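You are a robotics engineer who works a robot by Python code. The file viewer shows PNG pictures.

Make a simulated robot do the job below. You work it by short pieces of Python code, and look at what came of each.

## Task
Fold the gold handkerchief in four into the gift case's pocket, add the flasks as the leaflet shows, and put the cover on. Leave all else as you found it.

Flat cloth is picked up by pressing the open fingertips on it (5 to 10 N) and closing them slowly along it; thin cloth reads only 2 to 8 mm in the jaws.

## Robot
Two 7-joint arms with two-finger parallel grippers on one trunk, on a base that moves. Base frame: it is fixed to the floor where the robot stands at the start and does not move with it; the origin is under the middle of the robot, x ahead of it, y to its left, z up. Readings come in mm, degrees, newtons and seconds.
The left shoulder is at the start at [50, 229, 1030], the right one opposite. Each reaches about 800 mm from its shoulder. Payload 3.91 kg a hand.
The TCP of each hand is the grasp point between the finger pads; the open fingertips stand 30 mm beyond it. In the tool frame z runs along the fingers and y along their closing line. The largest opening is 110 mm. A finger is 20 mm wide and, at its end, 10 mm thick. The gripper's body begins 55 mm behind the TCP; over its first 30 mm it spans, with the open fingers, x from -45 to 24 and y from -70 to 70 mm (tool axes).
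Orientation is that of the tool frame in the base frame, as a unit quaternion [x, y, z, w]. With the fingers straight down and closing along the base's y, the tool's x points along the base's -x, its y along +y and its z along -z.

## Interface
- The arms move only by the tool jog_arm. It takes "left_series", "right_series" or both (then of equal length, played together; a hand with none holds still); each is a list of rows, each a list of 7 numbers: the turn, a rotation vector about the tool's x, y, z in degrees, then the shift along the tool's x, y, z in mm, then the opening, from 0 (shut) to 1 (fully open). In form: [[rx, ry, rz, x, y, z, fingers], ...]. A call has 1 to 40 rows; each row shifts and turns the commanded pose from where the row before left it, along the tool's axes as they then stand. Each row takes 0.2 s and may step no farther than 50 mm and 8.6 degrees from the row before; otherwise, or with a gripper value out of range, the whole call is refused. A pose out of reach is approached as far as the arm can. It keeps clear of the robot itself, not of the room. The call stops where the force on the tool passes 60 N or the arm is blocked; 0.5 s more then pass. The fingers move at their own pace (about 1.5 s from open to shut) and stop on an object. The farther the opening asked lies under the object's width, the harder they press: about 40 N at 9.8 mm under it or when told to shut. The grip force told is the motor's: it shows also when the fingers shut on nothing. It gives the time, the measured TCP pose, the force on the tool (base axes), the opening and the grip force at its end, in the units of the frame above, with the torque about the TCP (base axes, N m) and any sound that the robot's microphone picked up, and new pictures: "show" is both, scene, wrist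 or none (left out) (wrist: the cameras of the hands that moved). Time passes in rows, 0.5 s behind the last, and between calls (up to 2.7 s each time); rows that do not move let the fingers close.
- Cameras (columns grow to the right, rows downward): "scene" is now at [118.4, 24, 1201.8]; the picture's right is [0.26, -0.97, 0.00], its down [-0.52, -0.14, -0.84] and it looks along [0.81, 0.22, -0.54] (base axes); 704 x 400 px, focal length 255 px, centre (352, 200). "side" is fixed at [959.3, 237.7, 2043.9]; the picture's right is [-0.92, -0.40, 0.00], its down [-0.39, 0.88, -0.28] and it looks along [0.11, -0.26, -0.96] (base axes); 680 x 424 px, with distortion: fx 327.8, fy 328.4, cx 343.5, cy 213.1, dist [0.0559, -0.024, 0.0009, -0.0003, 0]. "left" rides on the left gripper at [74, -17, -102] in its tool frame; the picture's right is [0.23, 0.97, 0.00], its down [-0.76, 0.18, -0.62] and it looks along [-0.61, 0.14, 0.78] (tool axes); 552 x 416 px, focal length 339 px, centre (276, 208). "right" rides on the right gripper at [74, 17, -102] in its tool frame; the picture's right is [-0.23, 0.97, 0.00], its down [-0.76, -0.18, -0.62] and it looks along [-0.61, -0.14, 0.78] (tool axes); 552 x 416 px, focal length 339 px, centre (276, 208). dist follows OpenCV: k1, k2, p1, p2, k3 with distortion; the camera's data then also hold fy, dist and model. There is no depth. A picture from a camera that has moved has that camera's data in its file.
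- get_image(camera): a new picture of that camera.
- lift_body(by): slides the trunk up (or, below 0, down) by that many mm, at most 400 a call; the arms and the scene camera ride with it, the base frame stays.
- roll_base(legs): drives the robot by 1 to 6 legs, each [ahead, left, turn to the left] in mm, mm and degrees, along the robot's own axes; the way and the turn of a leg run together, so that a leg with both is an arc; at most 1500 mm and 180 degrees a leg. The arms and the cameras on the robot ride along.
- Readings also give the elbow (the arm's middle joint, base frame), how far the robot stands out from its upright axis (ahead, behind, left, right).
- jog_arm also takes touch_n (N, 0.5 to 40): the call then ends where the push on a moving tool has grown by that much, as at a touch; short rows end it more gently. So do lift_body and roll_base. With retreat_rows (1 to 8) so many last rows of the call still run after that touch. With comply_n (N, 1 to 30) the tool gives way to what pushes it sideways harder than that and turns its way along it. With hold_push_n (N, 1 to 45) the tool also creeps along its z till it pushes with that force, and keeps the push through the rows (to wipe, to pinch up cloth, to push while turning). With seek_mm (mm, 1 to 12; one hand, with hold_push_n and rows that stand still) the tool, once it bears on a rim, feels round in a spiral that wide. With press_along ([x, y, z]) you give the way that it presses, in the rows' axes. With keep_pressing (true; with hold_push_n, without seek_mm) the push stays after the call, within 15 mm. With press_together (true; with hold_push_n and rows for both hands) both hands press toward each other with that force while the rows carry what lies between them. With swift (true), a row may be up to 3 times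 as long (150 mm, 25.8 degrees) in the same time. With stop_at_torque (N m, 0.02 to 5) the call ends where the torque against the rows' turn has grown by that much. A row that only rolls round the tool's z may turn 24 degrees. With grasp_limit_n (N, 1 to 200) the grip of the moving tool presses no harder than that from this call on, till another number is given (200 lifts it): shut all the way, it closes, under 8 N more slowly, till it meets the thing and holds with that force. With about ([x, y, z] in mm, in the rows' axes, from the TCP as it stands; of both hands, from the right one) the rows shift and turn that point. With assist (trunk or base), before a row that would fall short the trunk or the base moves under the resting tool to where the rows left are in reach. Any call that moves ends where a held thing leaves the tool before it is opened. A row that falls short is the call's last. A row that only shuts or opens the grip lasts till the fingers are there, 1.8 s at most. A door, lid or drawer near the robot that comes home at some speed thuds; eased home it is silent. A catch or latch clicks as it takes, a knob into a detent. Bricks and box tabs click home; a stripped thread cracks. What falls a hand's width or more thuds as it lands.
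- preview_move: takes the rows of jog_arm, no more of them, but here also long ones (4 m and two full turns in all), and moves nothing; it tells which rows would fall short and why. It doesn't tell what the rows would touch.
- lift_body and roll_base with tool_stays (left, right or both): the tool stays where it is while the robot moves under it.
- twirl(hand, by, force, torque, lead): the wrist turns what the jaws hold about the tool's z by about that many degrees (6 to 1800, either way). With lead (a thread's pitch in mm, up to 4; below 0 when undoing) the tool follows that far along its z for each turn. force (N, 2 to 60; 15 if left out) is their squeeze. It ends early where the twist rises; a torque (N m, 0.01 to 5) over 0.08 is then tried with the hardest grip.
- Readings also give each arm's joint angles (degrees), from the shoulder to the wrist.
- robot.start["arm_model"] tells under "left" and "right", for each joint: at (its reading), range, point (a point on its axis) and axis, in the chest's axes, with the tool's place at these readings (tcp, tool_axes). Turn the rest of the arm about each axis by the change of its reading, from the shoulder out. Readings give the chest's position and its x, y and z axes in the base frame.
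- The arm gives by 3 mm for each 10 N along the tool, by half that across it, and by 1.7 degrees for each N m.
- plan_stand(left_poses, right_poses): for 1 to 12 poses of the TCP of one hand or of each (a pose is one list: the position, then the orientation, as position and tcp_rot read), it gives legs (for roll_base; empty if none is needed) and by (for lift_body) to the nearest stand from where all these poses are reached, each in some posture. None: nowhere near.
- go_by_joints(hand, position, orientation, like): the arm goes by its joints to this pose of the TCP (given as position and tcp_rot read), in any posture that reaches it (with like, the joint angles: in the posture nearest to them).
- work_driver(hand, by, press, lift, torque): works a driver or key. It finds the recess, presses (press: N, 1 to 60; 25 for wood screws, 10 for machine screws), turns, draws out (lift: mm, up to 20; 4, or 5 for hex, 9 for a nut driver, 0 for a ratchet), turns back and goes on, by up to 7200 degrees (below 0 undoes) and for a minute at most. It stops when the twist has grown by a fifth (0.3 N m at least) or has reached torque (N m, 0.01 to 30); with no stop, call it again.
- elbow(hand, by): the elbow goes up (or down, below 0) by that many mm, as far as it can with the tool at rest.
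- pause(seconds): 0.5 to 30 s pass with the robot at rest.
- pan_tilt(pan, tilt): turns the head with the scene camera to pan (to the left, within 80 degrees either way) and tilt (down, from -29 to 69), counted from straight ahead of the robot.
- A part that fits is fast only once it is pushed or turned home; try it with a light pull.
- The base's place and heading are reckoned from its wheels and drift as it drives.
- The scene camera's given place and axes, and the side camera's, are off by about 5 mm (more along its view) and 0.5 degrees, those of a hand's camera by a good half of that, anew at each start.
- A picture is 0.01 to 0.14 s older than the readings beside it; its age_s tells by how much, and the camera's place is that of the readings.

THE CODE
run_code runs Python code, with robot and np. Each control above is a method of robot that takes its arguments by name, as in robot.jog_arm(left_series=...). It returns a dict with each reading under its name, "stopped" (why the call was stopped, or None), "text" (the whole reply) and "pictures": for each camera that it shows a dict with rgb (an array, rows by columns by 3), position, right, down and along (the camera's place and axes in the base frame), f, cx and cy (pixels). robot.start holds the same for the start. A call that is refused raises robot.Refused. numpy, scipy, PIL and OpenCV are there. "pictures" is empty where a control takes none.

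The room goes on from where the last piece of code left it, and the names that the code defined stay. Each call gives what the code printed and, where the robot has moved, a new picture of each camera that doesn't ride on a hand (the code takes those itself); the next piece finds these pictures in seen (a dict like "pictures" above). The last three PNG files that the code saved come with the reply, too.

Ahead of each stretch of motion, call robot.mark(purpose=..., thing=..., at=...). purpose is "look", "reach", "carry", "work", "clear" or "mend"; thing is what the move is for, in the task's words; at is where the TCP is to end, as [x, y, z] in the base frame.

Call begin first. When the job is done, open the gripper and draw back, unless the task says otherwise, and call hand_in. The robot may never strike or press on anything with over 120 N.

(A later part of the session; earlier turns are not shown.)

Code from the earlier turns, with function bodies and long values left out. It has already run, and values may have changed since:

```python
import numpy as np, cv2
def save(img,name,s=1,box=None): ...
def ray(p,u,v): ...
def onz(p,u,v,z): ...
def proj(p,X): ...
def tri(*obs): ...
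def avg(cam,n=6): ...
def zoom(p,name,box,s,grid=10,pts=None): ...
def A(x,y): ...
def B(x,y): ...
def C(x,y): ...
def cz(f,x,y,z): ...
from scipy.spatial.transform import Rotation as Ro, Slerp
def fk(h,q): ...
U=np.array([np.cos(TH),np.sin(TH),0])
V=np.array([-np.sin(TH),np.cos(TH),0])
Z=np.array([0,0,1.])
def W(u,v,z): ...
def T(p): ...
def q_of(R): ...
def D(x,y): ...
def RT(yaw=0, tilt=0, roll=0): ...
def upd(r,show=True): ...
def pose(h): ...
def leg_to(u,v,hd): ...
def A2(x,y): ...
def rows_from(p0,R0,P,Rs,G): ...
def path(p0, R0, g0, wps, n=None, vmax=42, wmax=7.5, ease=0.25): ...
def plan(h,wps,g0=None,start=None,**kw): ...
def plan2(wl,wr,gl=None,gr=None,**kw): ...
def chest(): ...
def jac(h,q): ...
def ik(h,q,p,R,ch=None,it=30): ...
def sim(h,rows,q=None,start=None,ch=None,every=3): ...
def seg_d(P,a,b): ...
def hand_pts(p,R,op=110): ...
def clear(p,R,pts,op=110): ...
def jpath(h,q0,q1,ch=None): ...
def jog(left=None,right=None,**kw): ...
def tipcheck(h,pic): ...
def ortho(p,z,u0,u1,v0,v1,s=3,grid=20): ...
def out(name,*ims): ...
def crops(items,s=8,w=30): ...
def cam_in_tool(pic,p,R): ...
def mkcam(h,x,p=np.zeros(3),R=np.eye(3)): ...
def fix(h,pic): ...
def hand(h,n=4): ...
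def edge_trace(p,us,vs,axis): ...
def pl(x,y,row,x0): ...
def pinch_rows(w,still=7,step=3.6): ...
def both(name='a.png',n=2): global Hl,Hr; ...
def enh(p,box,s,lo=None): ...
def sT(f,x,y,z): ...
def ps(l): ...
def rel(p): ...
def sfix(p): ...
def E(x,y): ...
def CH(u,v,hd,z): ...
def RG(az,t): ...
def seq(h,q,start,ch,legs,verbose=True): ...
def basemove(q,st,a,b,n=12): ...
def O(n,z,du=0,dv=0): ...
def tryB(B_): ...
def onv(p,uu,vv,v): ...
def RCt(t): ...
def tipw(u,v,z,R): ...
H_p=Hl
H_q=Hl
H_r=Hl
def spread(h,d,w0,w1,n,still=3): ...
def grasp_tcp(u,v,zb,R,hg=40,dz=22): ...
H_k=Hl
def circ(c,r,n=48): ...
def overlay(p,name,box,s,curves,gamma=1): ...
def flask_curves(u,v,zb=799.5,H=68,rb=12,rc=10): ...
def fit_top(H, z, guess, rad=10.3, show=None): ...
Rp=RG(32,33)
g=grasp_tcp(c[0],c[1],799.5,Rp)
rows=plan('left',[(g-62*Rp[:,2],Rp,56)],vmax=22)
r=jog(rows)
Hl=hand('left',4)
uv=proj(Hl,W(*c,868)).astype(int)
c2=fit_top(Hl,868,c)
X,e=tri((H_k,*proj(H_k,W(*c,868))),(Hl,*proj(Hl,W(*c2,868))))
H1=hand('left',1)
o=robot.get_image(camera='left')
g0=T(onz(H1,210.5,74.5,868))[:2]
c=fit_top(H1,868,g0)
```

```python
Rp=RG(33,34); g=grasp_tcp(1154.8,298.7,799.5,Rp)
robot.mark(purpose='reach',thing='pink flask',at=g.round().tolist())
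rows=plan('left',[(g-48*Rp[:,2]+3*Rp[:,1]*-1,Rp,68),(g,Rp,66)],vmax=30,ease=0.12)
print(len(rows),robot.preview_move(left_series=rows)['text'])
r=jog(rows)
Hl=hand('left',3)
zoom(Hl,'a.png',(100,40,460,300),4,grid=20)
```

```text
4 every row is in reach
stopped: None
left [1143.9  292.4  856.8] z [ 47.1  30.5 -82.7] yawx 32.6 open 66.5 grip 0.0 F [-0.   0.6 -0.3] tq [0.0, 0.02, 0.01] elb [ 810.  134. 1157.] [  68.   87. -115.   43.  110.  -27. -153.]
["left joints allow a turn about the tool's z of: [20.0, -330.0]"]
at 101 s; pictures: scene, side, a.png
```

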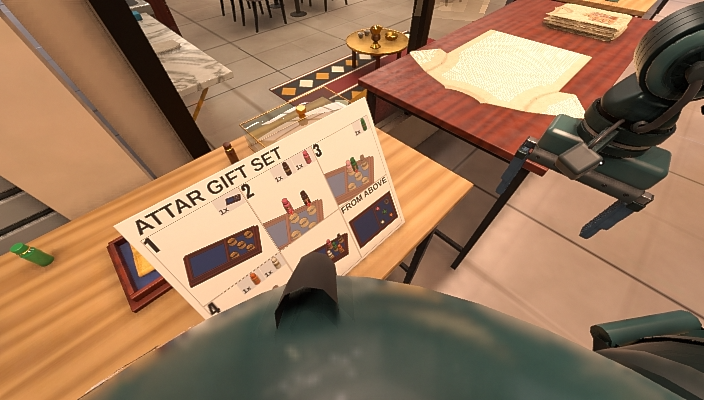

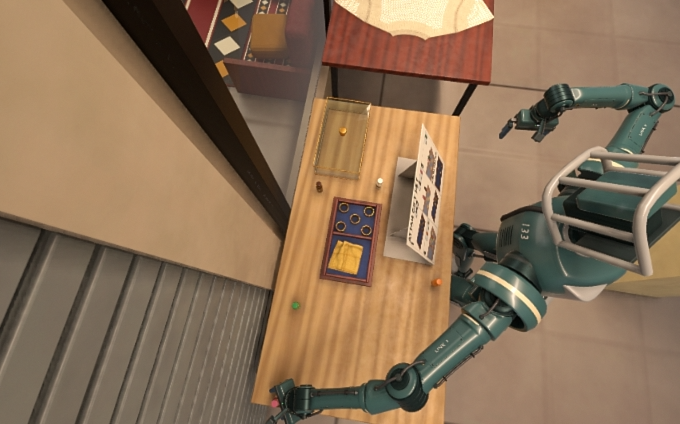

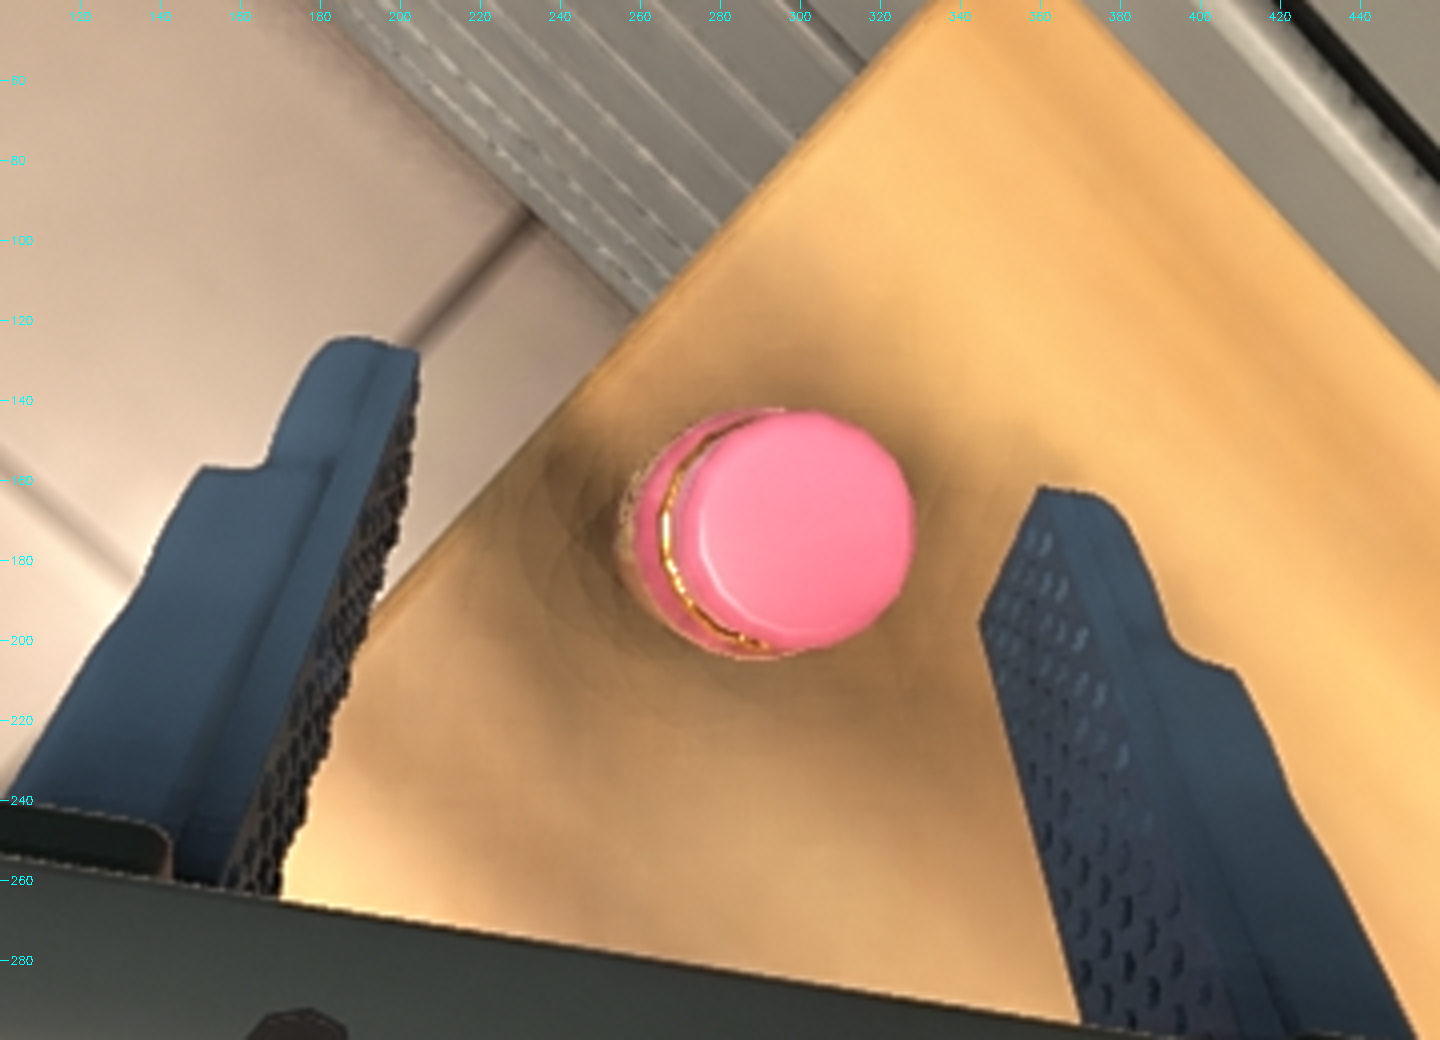

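```python
c=fit_top(Hl,868,(1154.8,298.7));p,R=pose('left');print(c,'G in tool',(R.T@(W(*c,839.5)-p)).round(1))
r=jog([[0]*6+[0.4],[0]*6+[0.27],[0]*7,[0]*7],grasp_limit_n=20)
Hl=hand('left',3); c=fit_top(Hl,868,c);p,R=pose('left')
BOT=R.T@(W(*c,799.5)-p); AX=R.T@Z; print(c,'bottom in tool',BOT.round(1),AX.round(3)); H_hold=Hl
def ring_pts(H,c,z,r0=14.2,r1=18):
    pass
ims=[]
for H in(H_q,H_r,H_p):
    ims.append(ortho(H,835,920,1090,-425,-280,3.4))
out('b.png',*ims)
```

```text
[1155.5  298.4] G in tool [ 1.   1.3 21.6]
stopped: None
left [1143.9  292.3  857.1] z [ 46.9  31.  -82.7] yawx 33.3 open 24.5 grip 19.2 F [-0.7 -0.2 -0.1] tq [-0.01, 0.04, 0.02] elb [ 810.  134. 1157.] [  68.   87. -115.   43.  109.  -27. -152.]
["left joints allow a turn about the tool's z of: [20.0, -330.0]"]
[1153.8  299.9] bottom in tool [-22.1  -0.8  54.6] [ 0.562 -0.001 -0.827]
at 104 s; pictures: scene, side, b.png
```

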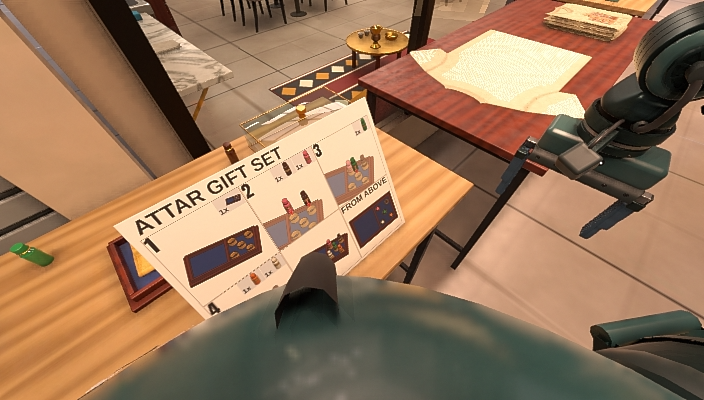

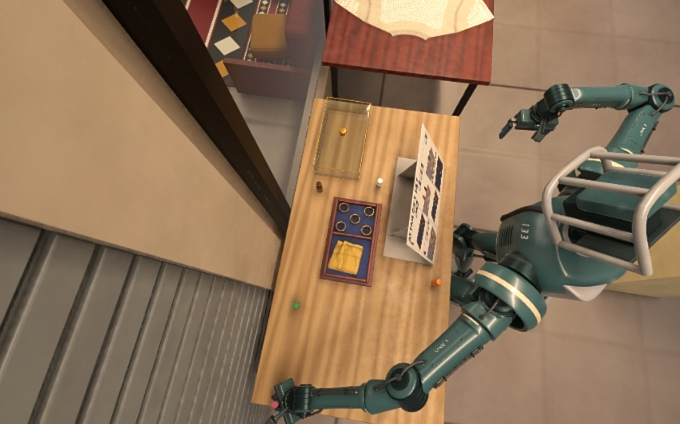

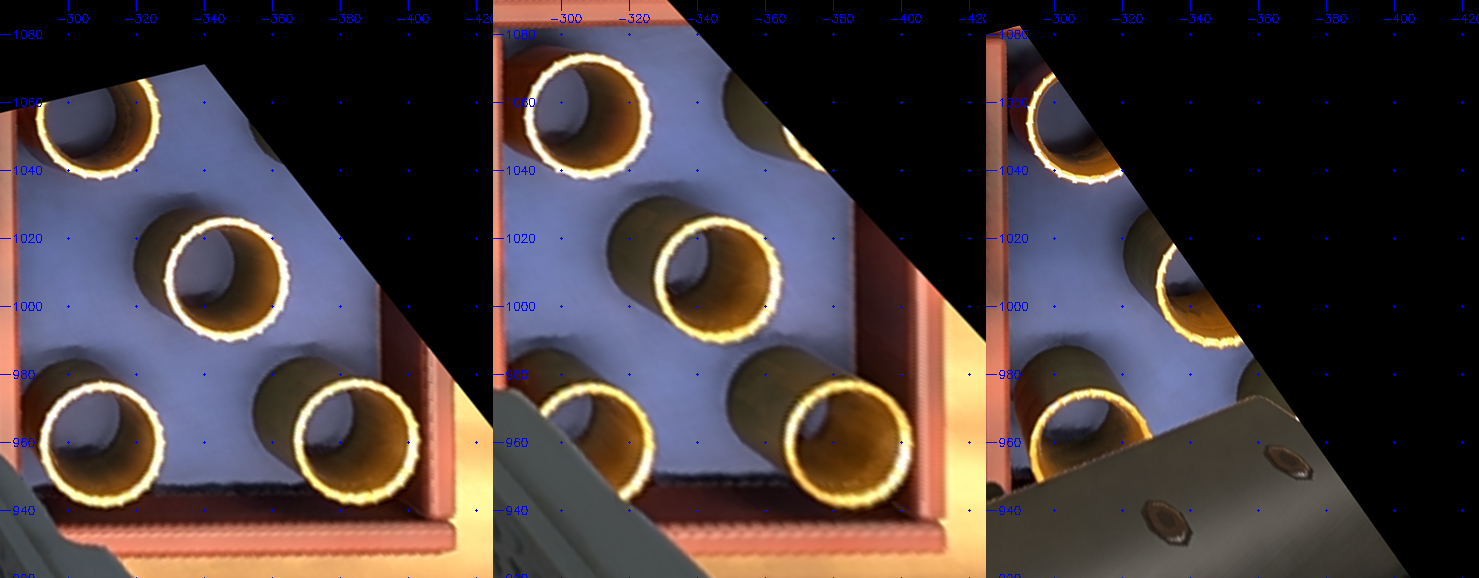

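```python
def Rz(a): return Ro.from_euler('z',a,degrees=True).as_matrix()
def hold_R(az):
    # keep the flask upright as gripped; turn the hand to that azimuth
    return Rz(az-HAZ)@HR
HR=pose('left')[1]; HAZ=np.degrees(np.arctan2(HR[:,0]@V,HR[:,0]@U))
def at_bot(u,v,z,az): R=hold_R(az); return (W(u,v,z)-R@BOT,R,0)
RING=dict(FL=np.array([1055.5,-309.]),M=np.array([1007,-346.5]),NL=np.array([959,-310.]),NR=np.array([959.5,-385.]),FR=np.array([1056,-384.]))
robot.mark(purpose='carry',thing='pink flask',at=at_bot(*RING['FL'],812,-22)[0].round().tolist())
rows=plan('left',[at_bot(1150,295,850,HAZ),at_bot(1095,30,915,8),at_bot(1050,-262,868,-22)],g0=0,vmax=42)
print(len(rows),robot.preview_move(left_series=rows)['text'],[min(clear(p,R,pts,25).values()) for p,R,q,pts,e in sim('left',rows,every=6)])
r=jog(rows)
Hl=hand('left',4);H_t=Hl
zoom(Hl,'a.png',(150,0,552,300),3.6,grid=20)
out('b.png',ortho(Hl,834,980,1100,-425,-280,6))
```

```text
6 [1122.   221.6  946.3] [  80.  104.  -98.   75.   75.  -45. -140.] elbow [ 735.  181. 1185.] err 0.0
12 [1072.2  -31.6  971. ] [  81.  101.  -91.  114.   57.  -60. -119.] elbow [ 754.  171. 1184.] err 0.0
18 [1041.6 -230.7  935.1] [  78.   75.  -93.  117.   48.  -62. -111.] elbow [ 855.   85. 1157.] err 0.0
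20 [1038.1 -258.1  925.6] [  78.   71.  -94.  115.   47.  -62. -111.] elbow [ 868.   66. 1151.] err 0.0
20 every row is in reach [210, 212, 213, 213, 213, 213, 213, 213, 213, 213, 208, 179, 152, 129, 105, 83, 68, 58, 53, 51]
stopped: None
left [1035.3 -260.1  927.4] z [ 52.  -21.1 -82.8] yawx -22.3 open 24.5 grip 19.7 F [-0.7 -1.1 -0.7] tq [0.0, -0.01, 0.01] elb [ 870.   64. 1154.] [  81.   71.  -97.  115.   47.  -62. -110.]
["left joints allow a turn about the tool's z of: [70.0, -290.0]"]
at 108 s; pictures: scene, side, a.png, b.png
```

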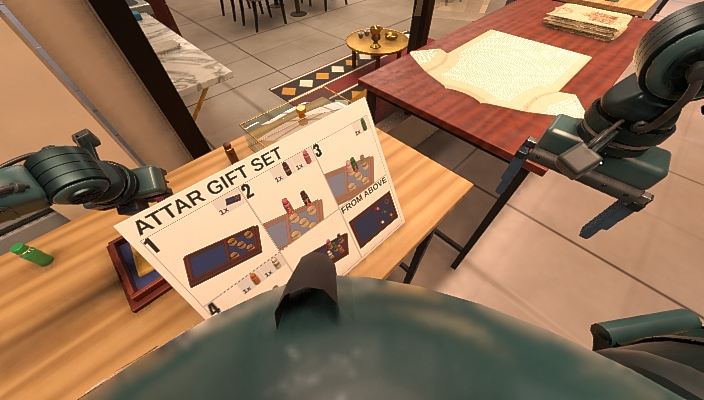

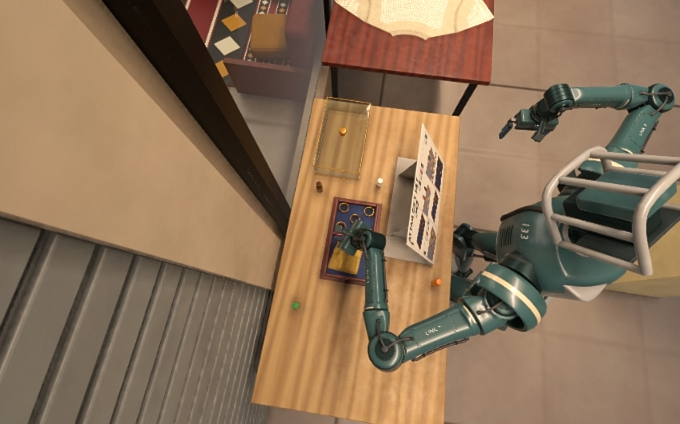

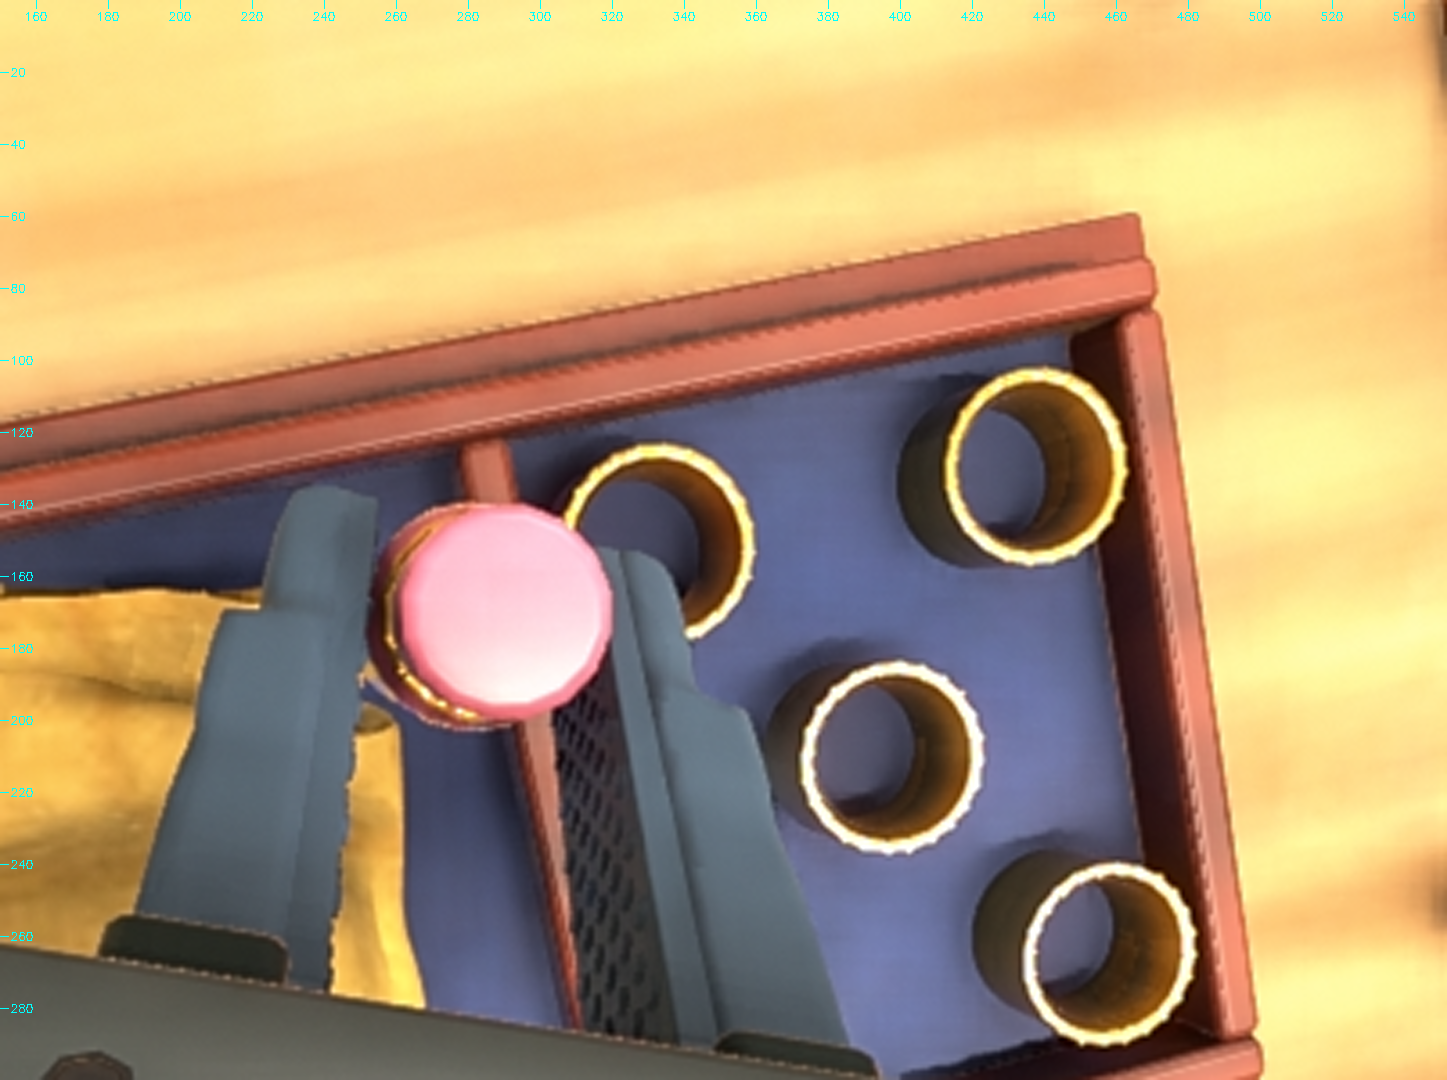

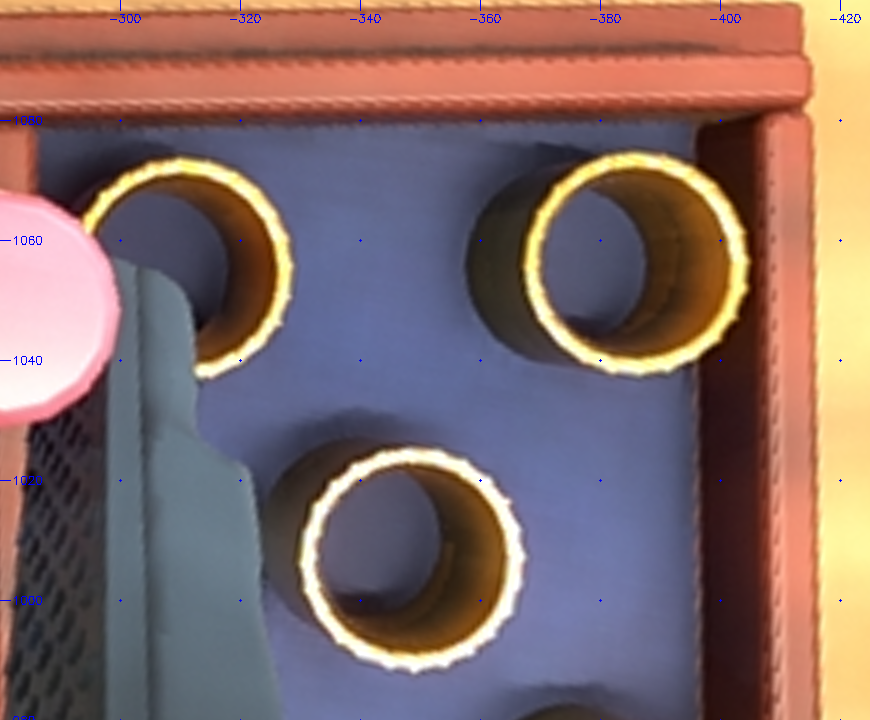

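```python
def fit_ring(H,z,guess,rad=17.2):
    s=5;u0,v0=guess; im=ortho(H,z,u0-30,u0+30,v0-30,v0+30,s,grid=0).astype(np.float32)
    g=np.clip(im[...,0]+im[...,1]-330,0,120); k=np.zeros((int(2*rad*s)+21,)*2,np.float32); c=k.shape[0]//2; cv2.circle(k,(c,c),int(rad*s),1,10); k=cv2.GaussianBlur(k,(0,0),3)
    sc_=cv2.filter2D(g,-1,k); m=np.zeros_like(sc_); m[150-30:150+30,150-30:150+30]=1
    y,x=np.unravel_index((sc_*m).argmax(),sc_.shape); return np.array([u0+30-(y+.5)/s,v0+30-(x+.5)/s])
for n,Hs in[('FL',[H_q,H_r,H_t]),('M',[H_q,H_r,H_t]),('NR',[H_q,H_r,H_t]),('NL',[H_q]),('FR',[H_t])]:
    cs=[fit_ring(H,834,RING[n]) for H in Hs]; print(n,np.round(cs,1).tolist(),end=' ')
    if len(Hs)>1: X,e=tri(*[(H,*proj(H,W(*c,834))) for H,c in zip(Hs,cs)]); print(T(X),e,end='')
    print()
def inhand(H,zb_tool):
    p,R=H['tool']; top=p+R@(BOT+68.5*AX); t=T(top); c=fit_top(H,t[2],t[:2]); return (R.T@(W(*c,t[2])-top)).round(1)
print(inhand(H_hold,0),inhand(H_t,0))
```

```text
FL [[1055.6, -309.3], [1055.4, -308.7], [1055.0, -310.3]] [1055.1 -310.8  831.2] [np.float64(0.5), np.float64(0.4), np.float64(0.3)]
M [[1007.7, -347.4], [1007.3, -347.0], [1006.7, -348.8]] [1006.2 -349.9  830.8] [np.float64(0.7), np.float64(0.4), np.float64(0.4)]
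NR [[959.8, -385.7], [959.0, -385.5], [958.6, -387.1]] [ 957.7 -388.4  831.3] [np.float64(0.7), np.float64(0.5), np.float64(0.4)]
NL [[958.9, -310.5]] 
FR [[1056.1, -385.9]] 
[0.3 0.3 0.2] [0.4 0.4 0.2]
at 108 s; pictures: none, as the robot has not moved
```

```python
RING=dict(FL=np.array([1055.1,-310.8]),M=np.array([1006.3,-349.6]),NL=np.array([957.8,-311.5]),NR=np.array([957.8,-388.]),FR=np.array([1056.2,-387.5]))
BOT=BOT+np.array([0.3,0.4,0.2])
def botpos(): p,R=pose('left'); return T(p+R@BOT)
rows=plan('left',[at_bot(1054.5,-303,856,-27),at_bot(*RING['FL'],840,-28)],g0=0,vmax=16)
print([min(clear(p,R,pts,25).values()) for p,R,q,pts,e in sim('left',rows,every=0)])
r=jog(rows); print('bottom',botpos())
Hl=hand('left',2); b=botpos()
out('a.png',overlay(Hl,None,(220,100,360,240),6,[circ(W(*RING['FL'],831),18.5),circ(W(*RING['FL'],831),15.5),circ(W(*RING['M'],831),18.5)]))
def insert(ring,zend=806):
    b=botpos(); d=W(RING[ring][0]-b[0],RING[ring][1]-b[1],0); R=pose('left')[1]
    n=int(np.ceil((b[2]-zend)/4.5)); dz=-(b[2]-zend)/n
    rows=[[0,0,0,*(R.T@(d+dz*Z*0.5)).tolist(),0]]+[[0,0,0,*(R.T@(dz*Z)).tolist(),0]]*n
    r=jog(rows,touch_n=3); print('bottom',botpos()); return r
r=insert('FL')
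Hl=hand('left',2)
out('b.png',overlay(Hl,None,(220,100,360,240),6,[circ(W(*RING['FL'],831),18.5)]))
```

```text
[51, 55, 58, 59, 59]
stopped: None
left [1043.4 -304.6  895.4] z [ 49.6 -26.9 -82.5] yawx -28.2 open 24.5 grip 19.1 F [-0.7  0.3 -0.4] tq [0.02, 0.0, -0.01] elb [ 890.   30. 1143.] [  78.   63.  -98.  108.   46.  -56. -112.]
["left joints allow a turn about the tool's z of: [80.0, -360.0]"]
bottom [1054.9 -310.4  837.8]
stopped: stopped in row 6 (left hand): the force on the tool changed by as much as was asked; the commanded pose now lies on the row's line, as far along as the tool got
left [1044.1 -303.1  884.1] z [ 49.1 -26.8 -82.9] yawx -28.0 open 24.5 grip 19.2 F [-2.6 -1.9  0.2] tq [-0.1, 0.1, -0.03] elb [ 890.   23. 1137.] [  76.   62.  -98.  106.   44.  -55. -112.]
["left joints allow a turn about the tool's z of: [80.0, -360.0]", "stopped in row 6 (left hand): the force on the tool changed by as much as was asked; the commanded pose now lies on the row's line, as far along as the tool got"]
bottom [1055.2 -308.9  826.5]
at 111 s; pictures: scene, side, a.png, b.png
```

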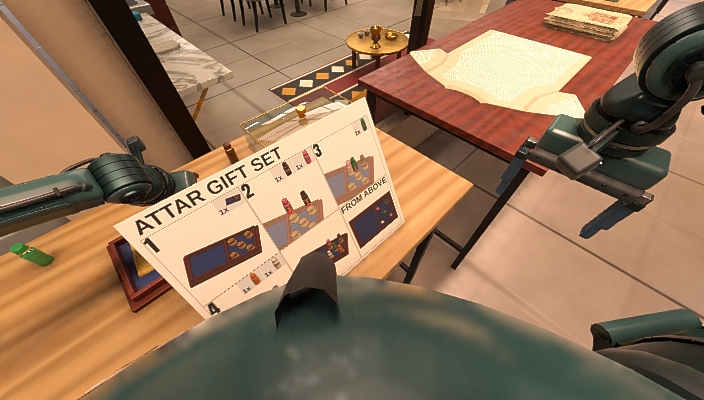

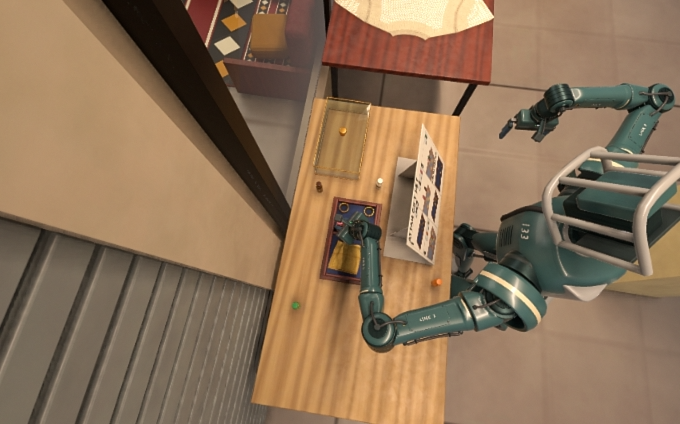

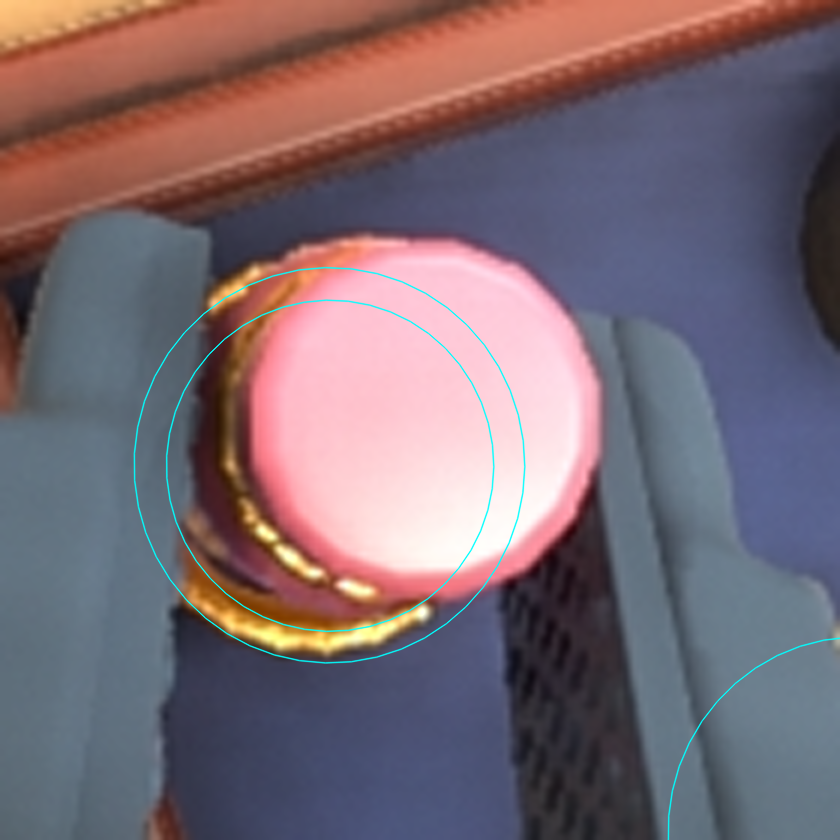

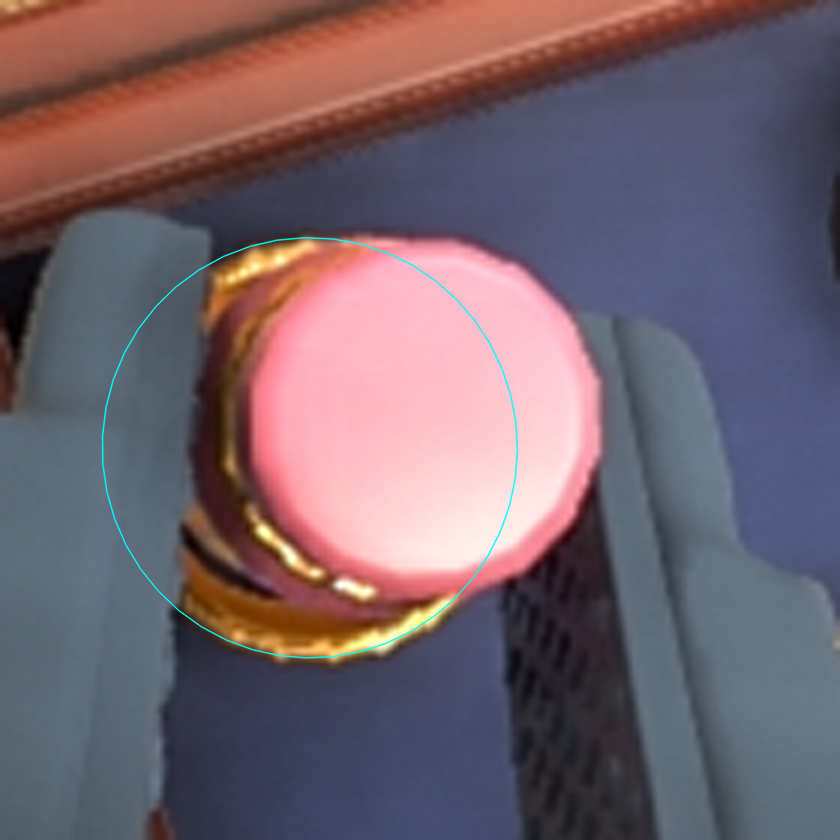

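```python
def lower(d,zend=806,touch=4,step=3.5):
    b=botpos(); R=pose('left')[1]; n=int(np.ceil((b[2]-zend)/step)); dz=-(b[2]-zend)/n
    rows=[[0,0,0,*(R.T@(W(*d,0)+dz*Z*0.3)).tolist(),0]]+[[0,0,0,*(R.T@(dz*Z)).tolist(),0]]*n
    r=jog(rows,touch_n=touch); print('bottom',botpos()); return r
r=lower((-1.1,-0.9))
Hl=hand('left',2)
out('b.png',overlay(Hl,None,(220,100,360,240),6,[circ(W(*RING['FL'],831),18.5)]))
```

```text
stopped: stopped in row 7 (left hand): the force on the tool changed by as much as was asked; the commanded pose now lies on the row's line, as far along as the tool got
left [1044.  -305.2  869.2] z [ 49.7 -26.6 -82.6] yawx -28.1 open 24.5 grip 18.4 F [-1.3 -0.2  0.9] tq [-0.03, 0.0, -0.01] elb [ 889.   22. 1132.] [  74.   61.  -98.  105.   42.  -54. -110.]
["left joints allow a turn about the tool's z of: [80.0, -360.0]", "stopped in row 7 (left hand): the force on the tool changed by as much as was asked; the commanded pose now lies on the row's line, as far along as the tool got"]
bottom [1055.6 -311.   811.6]
at 113 s; pictures: scene, side, b.png
```

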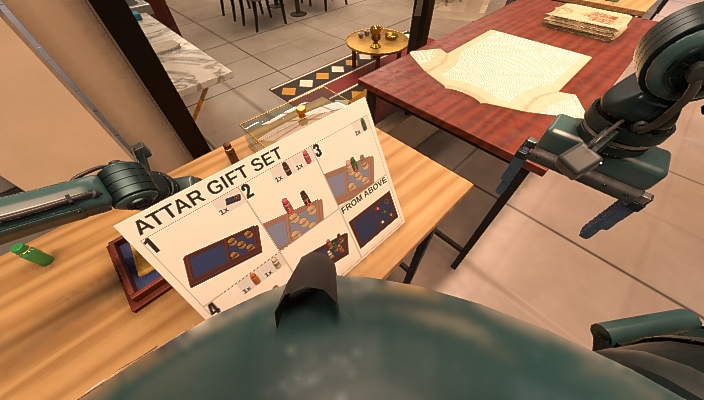

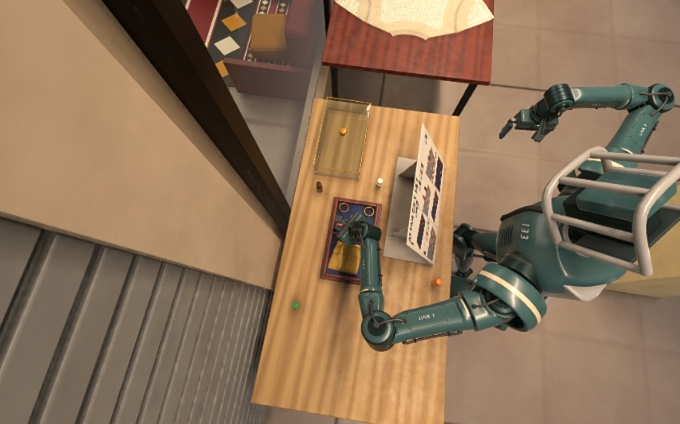

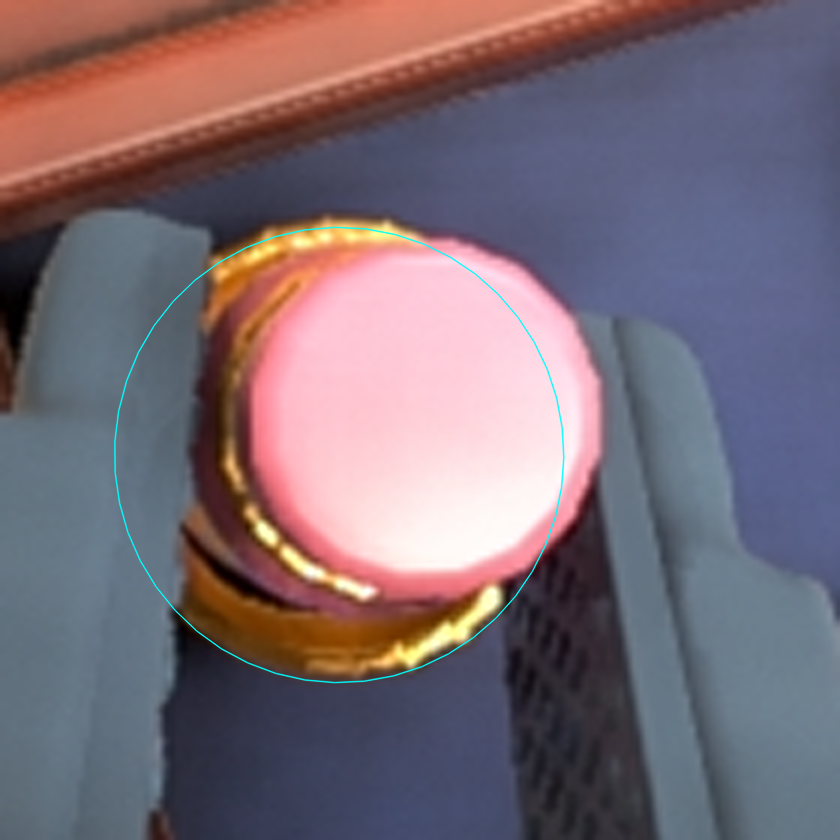

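```python
DR=np.array([4.5,1.5,0])  # odometry shift at this stand
for n,x,y,z in [('cov top farR',226,44,890),('cov top nearR',485,81,890),('cov top nearL',418,499,890),('cov top farL',142,458,890),('bot farL',152,501,800),('bot nearL',413,538,800),('bot farR',234,113,800),('bot nearR',474,145,800)]:
    print(n,sT(C,x,y,z)+DR)
LB=np.array([W(686+(838-686)*a,v,803+(1069-803)*a) for a in np.linspace(0,1,16) for v in np.linspace(-653,-227,30)]+
            [W(uu,v,803+(zz)) for v in(-310,-560) for uu,zz in[(855,0),(835,40),(815,80),(795,120),(780,150)]])
def body_pts(p,R,op):
    L=[(x,y,z) for x in(-26,26) for y in np.linspace(-72,72,7) for z in(-55,-85,-120)]+[(-45,y,z) for y in(-22,22) for z in(-55,-95)]+[(x,y*s,z) for x in (-10,10) for s in(-1,1) for y,z in((op/2+10,30),(op/2+17,5),(op/2+24,-30),(op/2+24,-55))]+[(x,y,z) for x in(60,100) for y in(-40,5) for z in(-85,-135)]
    return np.array([T(x) for x in p+np.array(L)@R.T])
def boxd(P,lo,hi): return np.linalg.norm(np.maximum(0,np.maximum(np.array(lo)-P,P-np.array(hi))),axis=1).min()
COV=([1015,-826,800],[1198,-511,900])
def check(rows,extra=(),every=0,op=None,h='left',**kw):
    o=sim(h,rows,every=every,**kw); cl=[clear(a[0],a[1],a[3],40) for a in o]
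    res={k:min(c[k] for c in cl) for k in cl[0]}
    Ps=[body_pts(a[0],a[1],op or max(25,rw[6]*110)) for a,rw in zip(o,rows)]
    if COV: res['cover']=int(min(boxd(P,*COV) for P in Ps))
    for n,(u,v,zt) in extra: res[n]=int(min(boxd(P,[u-13,v-13,800],[u+13,v+13,zt]) for P in Ps))
    print(len(rows),res,'q',o[-1][2].round(),'elb',T(o[-1][3][3]).round(),'err',round(max(a[4] for a in o),1))
    return o
p0,R0=pose('left')
for az,t in[(-33,34),(-33,40),(-25,38),(-40,38)]:
    Rb=RG(az,t); g=grasp_tcp(1165.5,-453.5,800,Rb)
    rows=plan('left',[(p0-62*R0[:,2],R0,44),(g-78*Rb[:,2],Rb,50),(g,Rb,50)],g0=44,vmax=30)
    check(rows)
```

```text
cov top farR [1195.5 -819.2  890. ]
cov top nearR [1018.3 -819.9  890. ]
cov top nearL [1016.5 -512.8  890. ]
cov top farL [1194.2 -511.5  890. ]
bot farL [1197.  -520.3  800. ]
bot nearL [1017.2 -523.1  800. ]
bot farR [1195.3 -826.7  800. ]
bot nearR [1020.4 -829.5  800. ]
16 {'upper': 34, 'fore': 31, 'wrist': 26, 'hand': 76, 'cover': 20} q [  75.   29.  -94.   53.   65.  -44. -141.] elb [ 907. -150. 1104.] err 0.0
15 {'upper': 44, 'fore': 31, 'wrist': 26, 'hand': 76, 'cover': 20} q [  74.   32.  -96.   59.   54.  -40. -131.] elb [ 908. -134. 1101.] err 0.0
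16 {'upper': 32, 'fore': 31, 'wrist': 26, 'hand': 76, 'cover': 17} q [  74.   29.  -95.   57.   52.  -46. -123.] elb [ 906. -150. 1100.] err 0.0
15 {'upper': 47, 'fore': 31, 'wrist': 26, 'hand': 76, 'cover': 22} q [  75.   32.  -96.   57.   65.  -37. -146.] elb [ 909. -132. 1104.] err 0.0
at 113 s; pictures: none, as the robot has not moved
```

```python
Rb=RG(-38,38); g=grasp_tcp(1165.5,-453.5,800,Rb)
robot.mark(purpose='clear',thing='pink flask',at=(p0+55*Z).round().tolist())
r=jog([[0]*6+[0.3],[0]*6+[0.38]]+plan('left',[(p0+30*Z+2*U,R0,44),(p0+58*Z+8*U-8*V,R0,46)],g0=42,vmax=25,ease=0.1))
robot.mark(purpose='reach',thing='brown flask',at=g.round().tolist())
rows=plan('left',[(g-45*Rb[:,2]+28*Z,Rb,54)],vmax=28)
check(rows,extra=[('pink',(1055,-311,880))]);print(robot.preview_move(left_series=rows)['text'])
r=jog(rows)
Hl=hand('left',4);H_u=Hl
zoom(Hl,'a.png',(0,0,552,330),2.6,grid=50)
```

```text
stopped: None
left [1050.4 -309.6  928.7] z [ 49.7 -26.6 -82.6] yawx -28.1 open 48.5 grip 0.1 F [0.6 0.4 0.5] tq [-0.02, 0.0, 0.02] elb [ 888.   26. 1149.] [  80.   63.  -95.  108.   50.  -60. -116.]
["left joints allow a turn about the tool's z of: [60.0, -360.0]"]
6 {'upper': 89, 'fore': 68, 'wrist': 71, 'hand': 111, 'cover': 37, 'pink': 23} q [  80.   40.  -94.   74.   60.  -47. -137.] elb [ 916.  -90. 1135.] err 0.0
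every row is in reach
stopped: None
left [1135.1 -432.9  919.7] z [ 48.5 -37.8 -78.9] yawx -37.9 open 54.2 grip 0.0 F [ 0.7 -0.3  0.4] tq [0.01, 0.01, 0.01] elb [ 916.  -97. 1136.] [  80.   39.  -95.   72.   61.  -47. -137.]
["left joints allow a turn about the tool's z of: [40.0, -360.0]"]
at 117 s; pictures: scene, side, a.png
```

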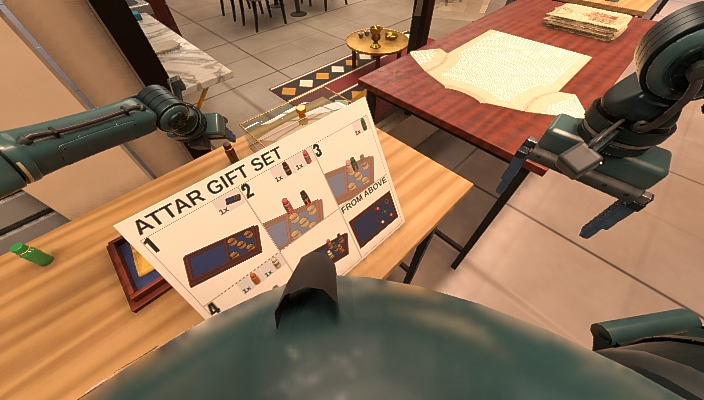

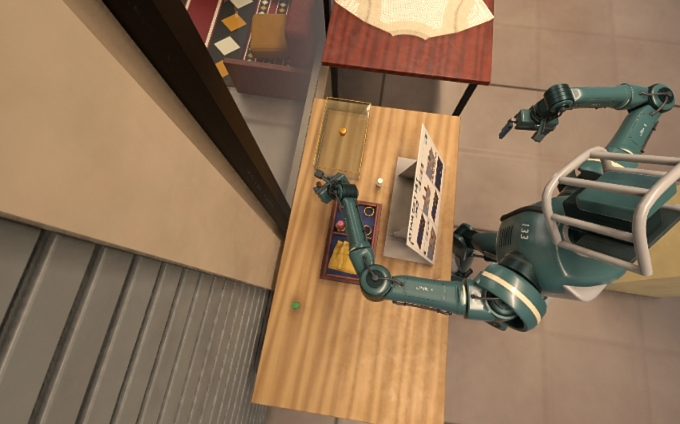

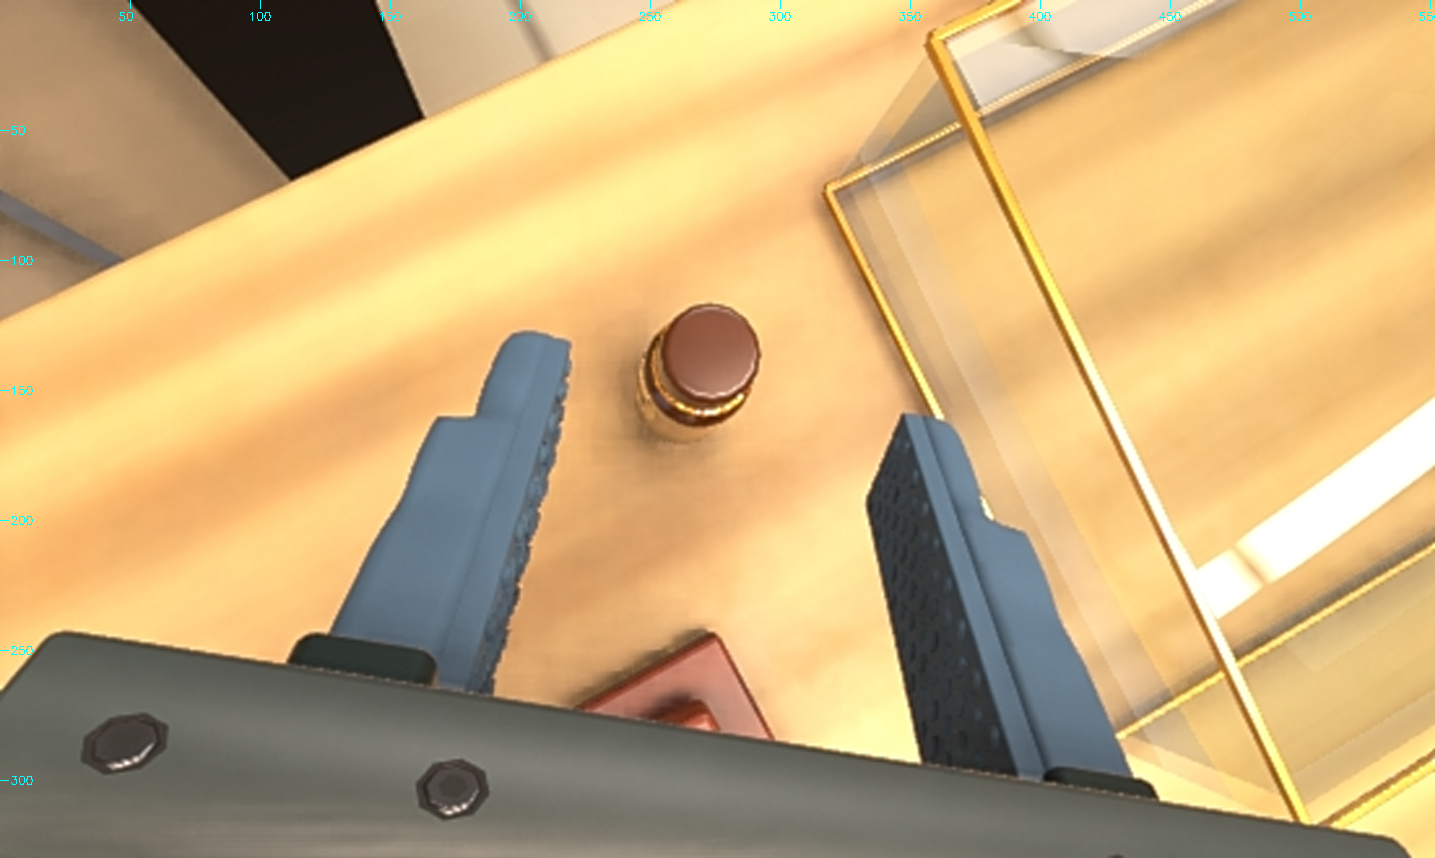

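```python
g0=T(onz(Hl,711/2.6,352/2.6,868))[:2]; c=fit_top(Hl,868,g0,rad=9.8); print(g0,c)
print('cover bot farL',T(onz(Hl,823/2.6,188/2.6,802)),[T(onz(Hl,928/2.6,35/2.6,z)) for z in(880,885,890)],[T(onz(Hl,1305/2.6,828/2.6,z)) for z in(880,885,890)],'case corner',T(onz(Hl,714/2.6,632/2.6,810)))
g=grasp_tcp(*c,800,Rb)
rows=plan('left',[(g-18*Rb[:,2]+8*Z,Rb,50),(g,Rb,48)],vmax=20)
check(rows,extra=[('pink',(1055,-311,880))]);print(robot.preview_move(left_series=rows)['text'])
r=jog(rows)
Hl=hand('left',2); c=fit_top(Hl,868,c,rad=10);p,R=pose('left');print(c,'G in tool',(R.T@(W(*c,840)-p)).round(1))
overlay(Hl,'a.png',(180,90,400,250),5,flask_curves(*c,zb=800,rb=12.5,rc=10.3));
```

```text
[1166.5 -451.9] [1166.6 -452.2]
cover bot farL [1200.8 -515.6  802. ] [array([1201.1, -516.5,  880. ]), array([1199.5, -513.4,  885. ]), array([1197.9, -510.4,  890. ])] [array([1020. , -517.4,  880. ]), array([1023.8, -514.3,  885. ]), array([1027.6, -511.3,  890. ])] case corner [1105.3 -429.5  810. ]
4 {'upper': 46, 'fore': 64, 'wrist': 153, 'hand': 191, 'cover': 24, 'pink': 57} q [  75.   32.  -95.   57.   63.  -38. -143.] elb [ 909. -132. 1103.] err 0.0
every row is in reach
stopped: None
left [1156.4 -445.2  858.6] z [ 48.5 -37.8 -78.9] yawx -37.8 open 48.4 grip 0.0 F [-0.1 -0.3 -0.2] tq [-0.03, -0.01, -0.01] elb [ 910. -134. 1102.] [  74.   32.  -94.   57.   63.  -39. -144.]
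["left joints allow a turn about the tool's z of: [30.0, -360.0]"]
[1168.1 -451.9] G in tool [-0.9 -1.9 22.9]
at 119 s; pictures: scene, side, a.png
```

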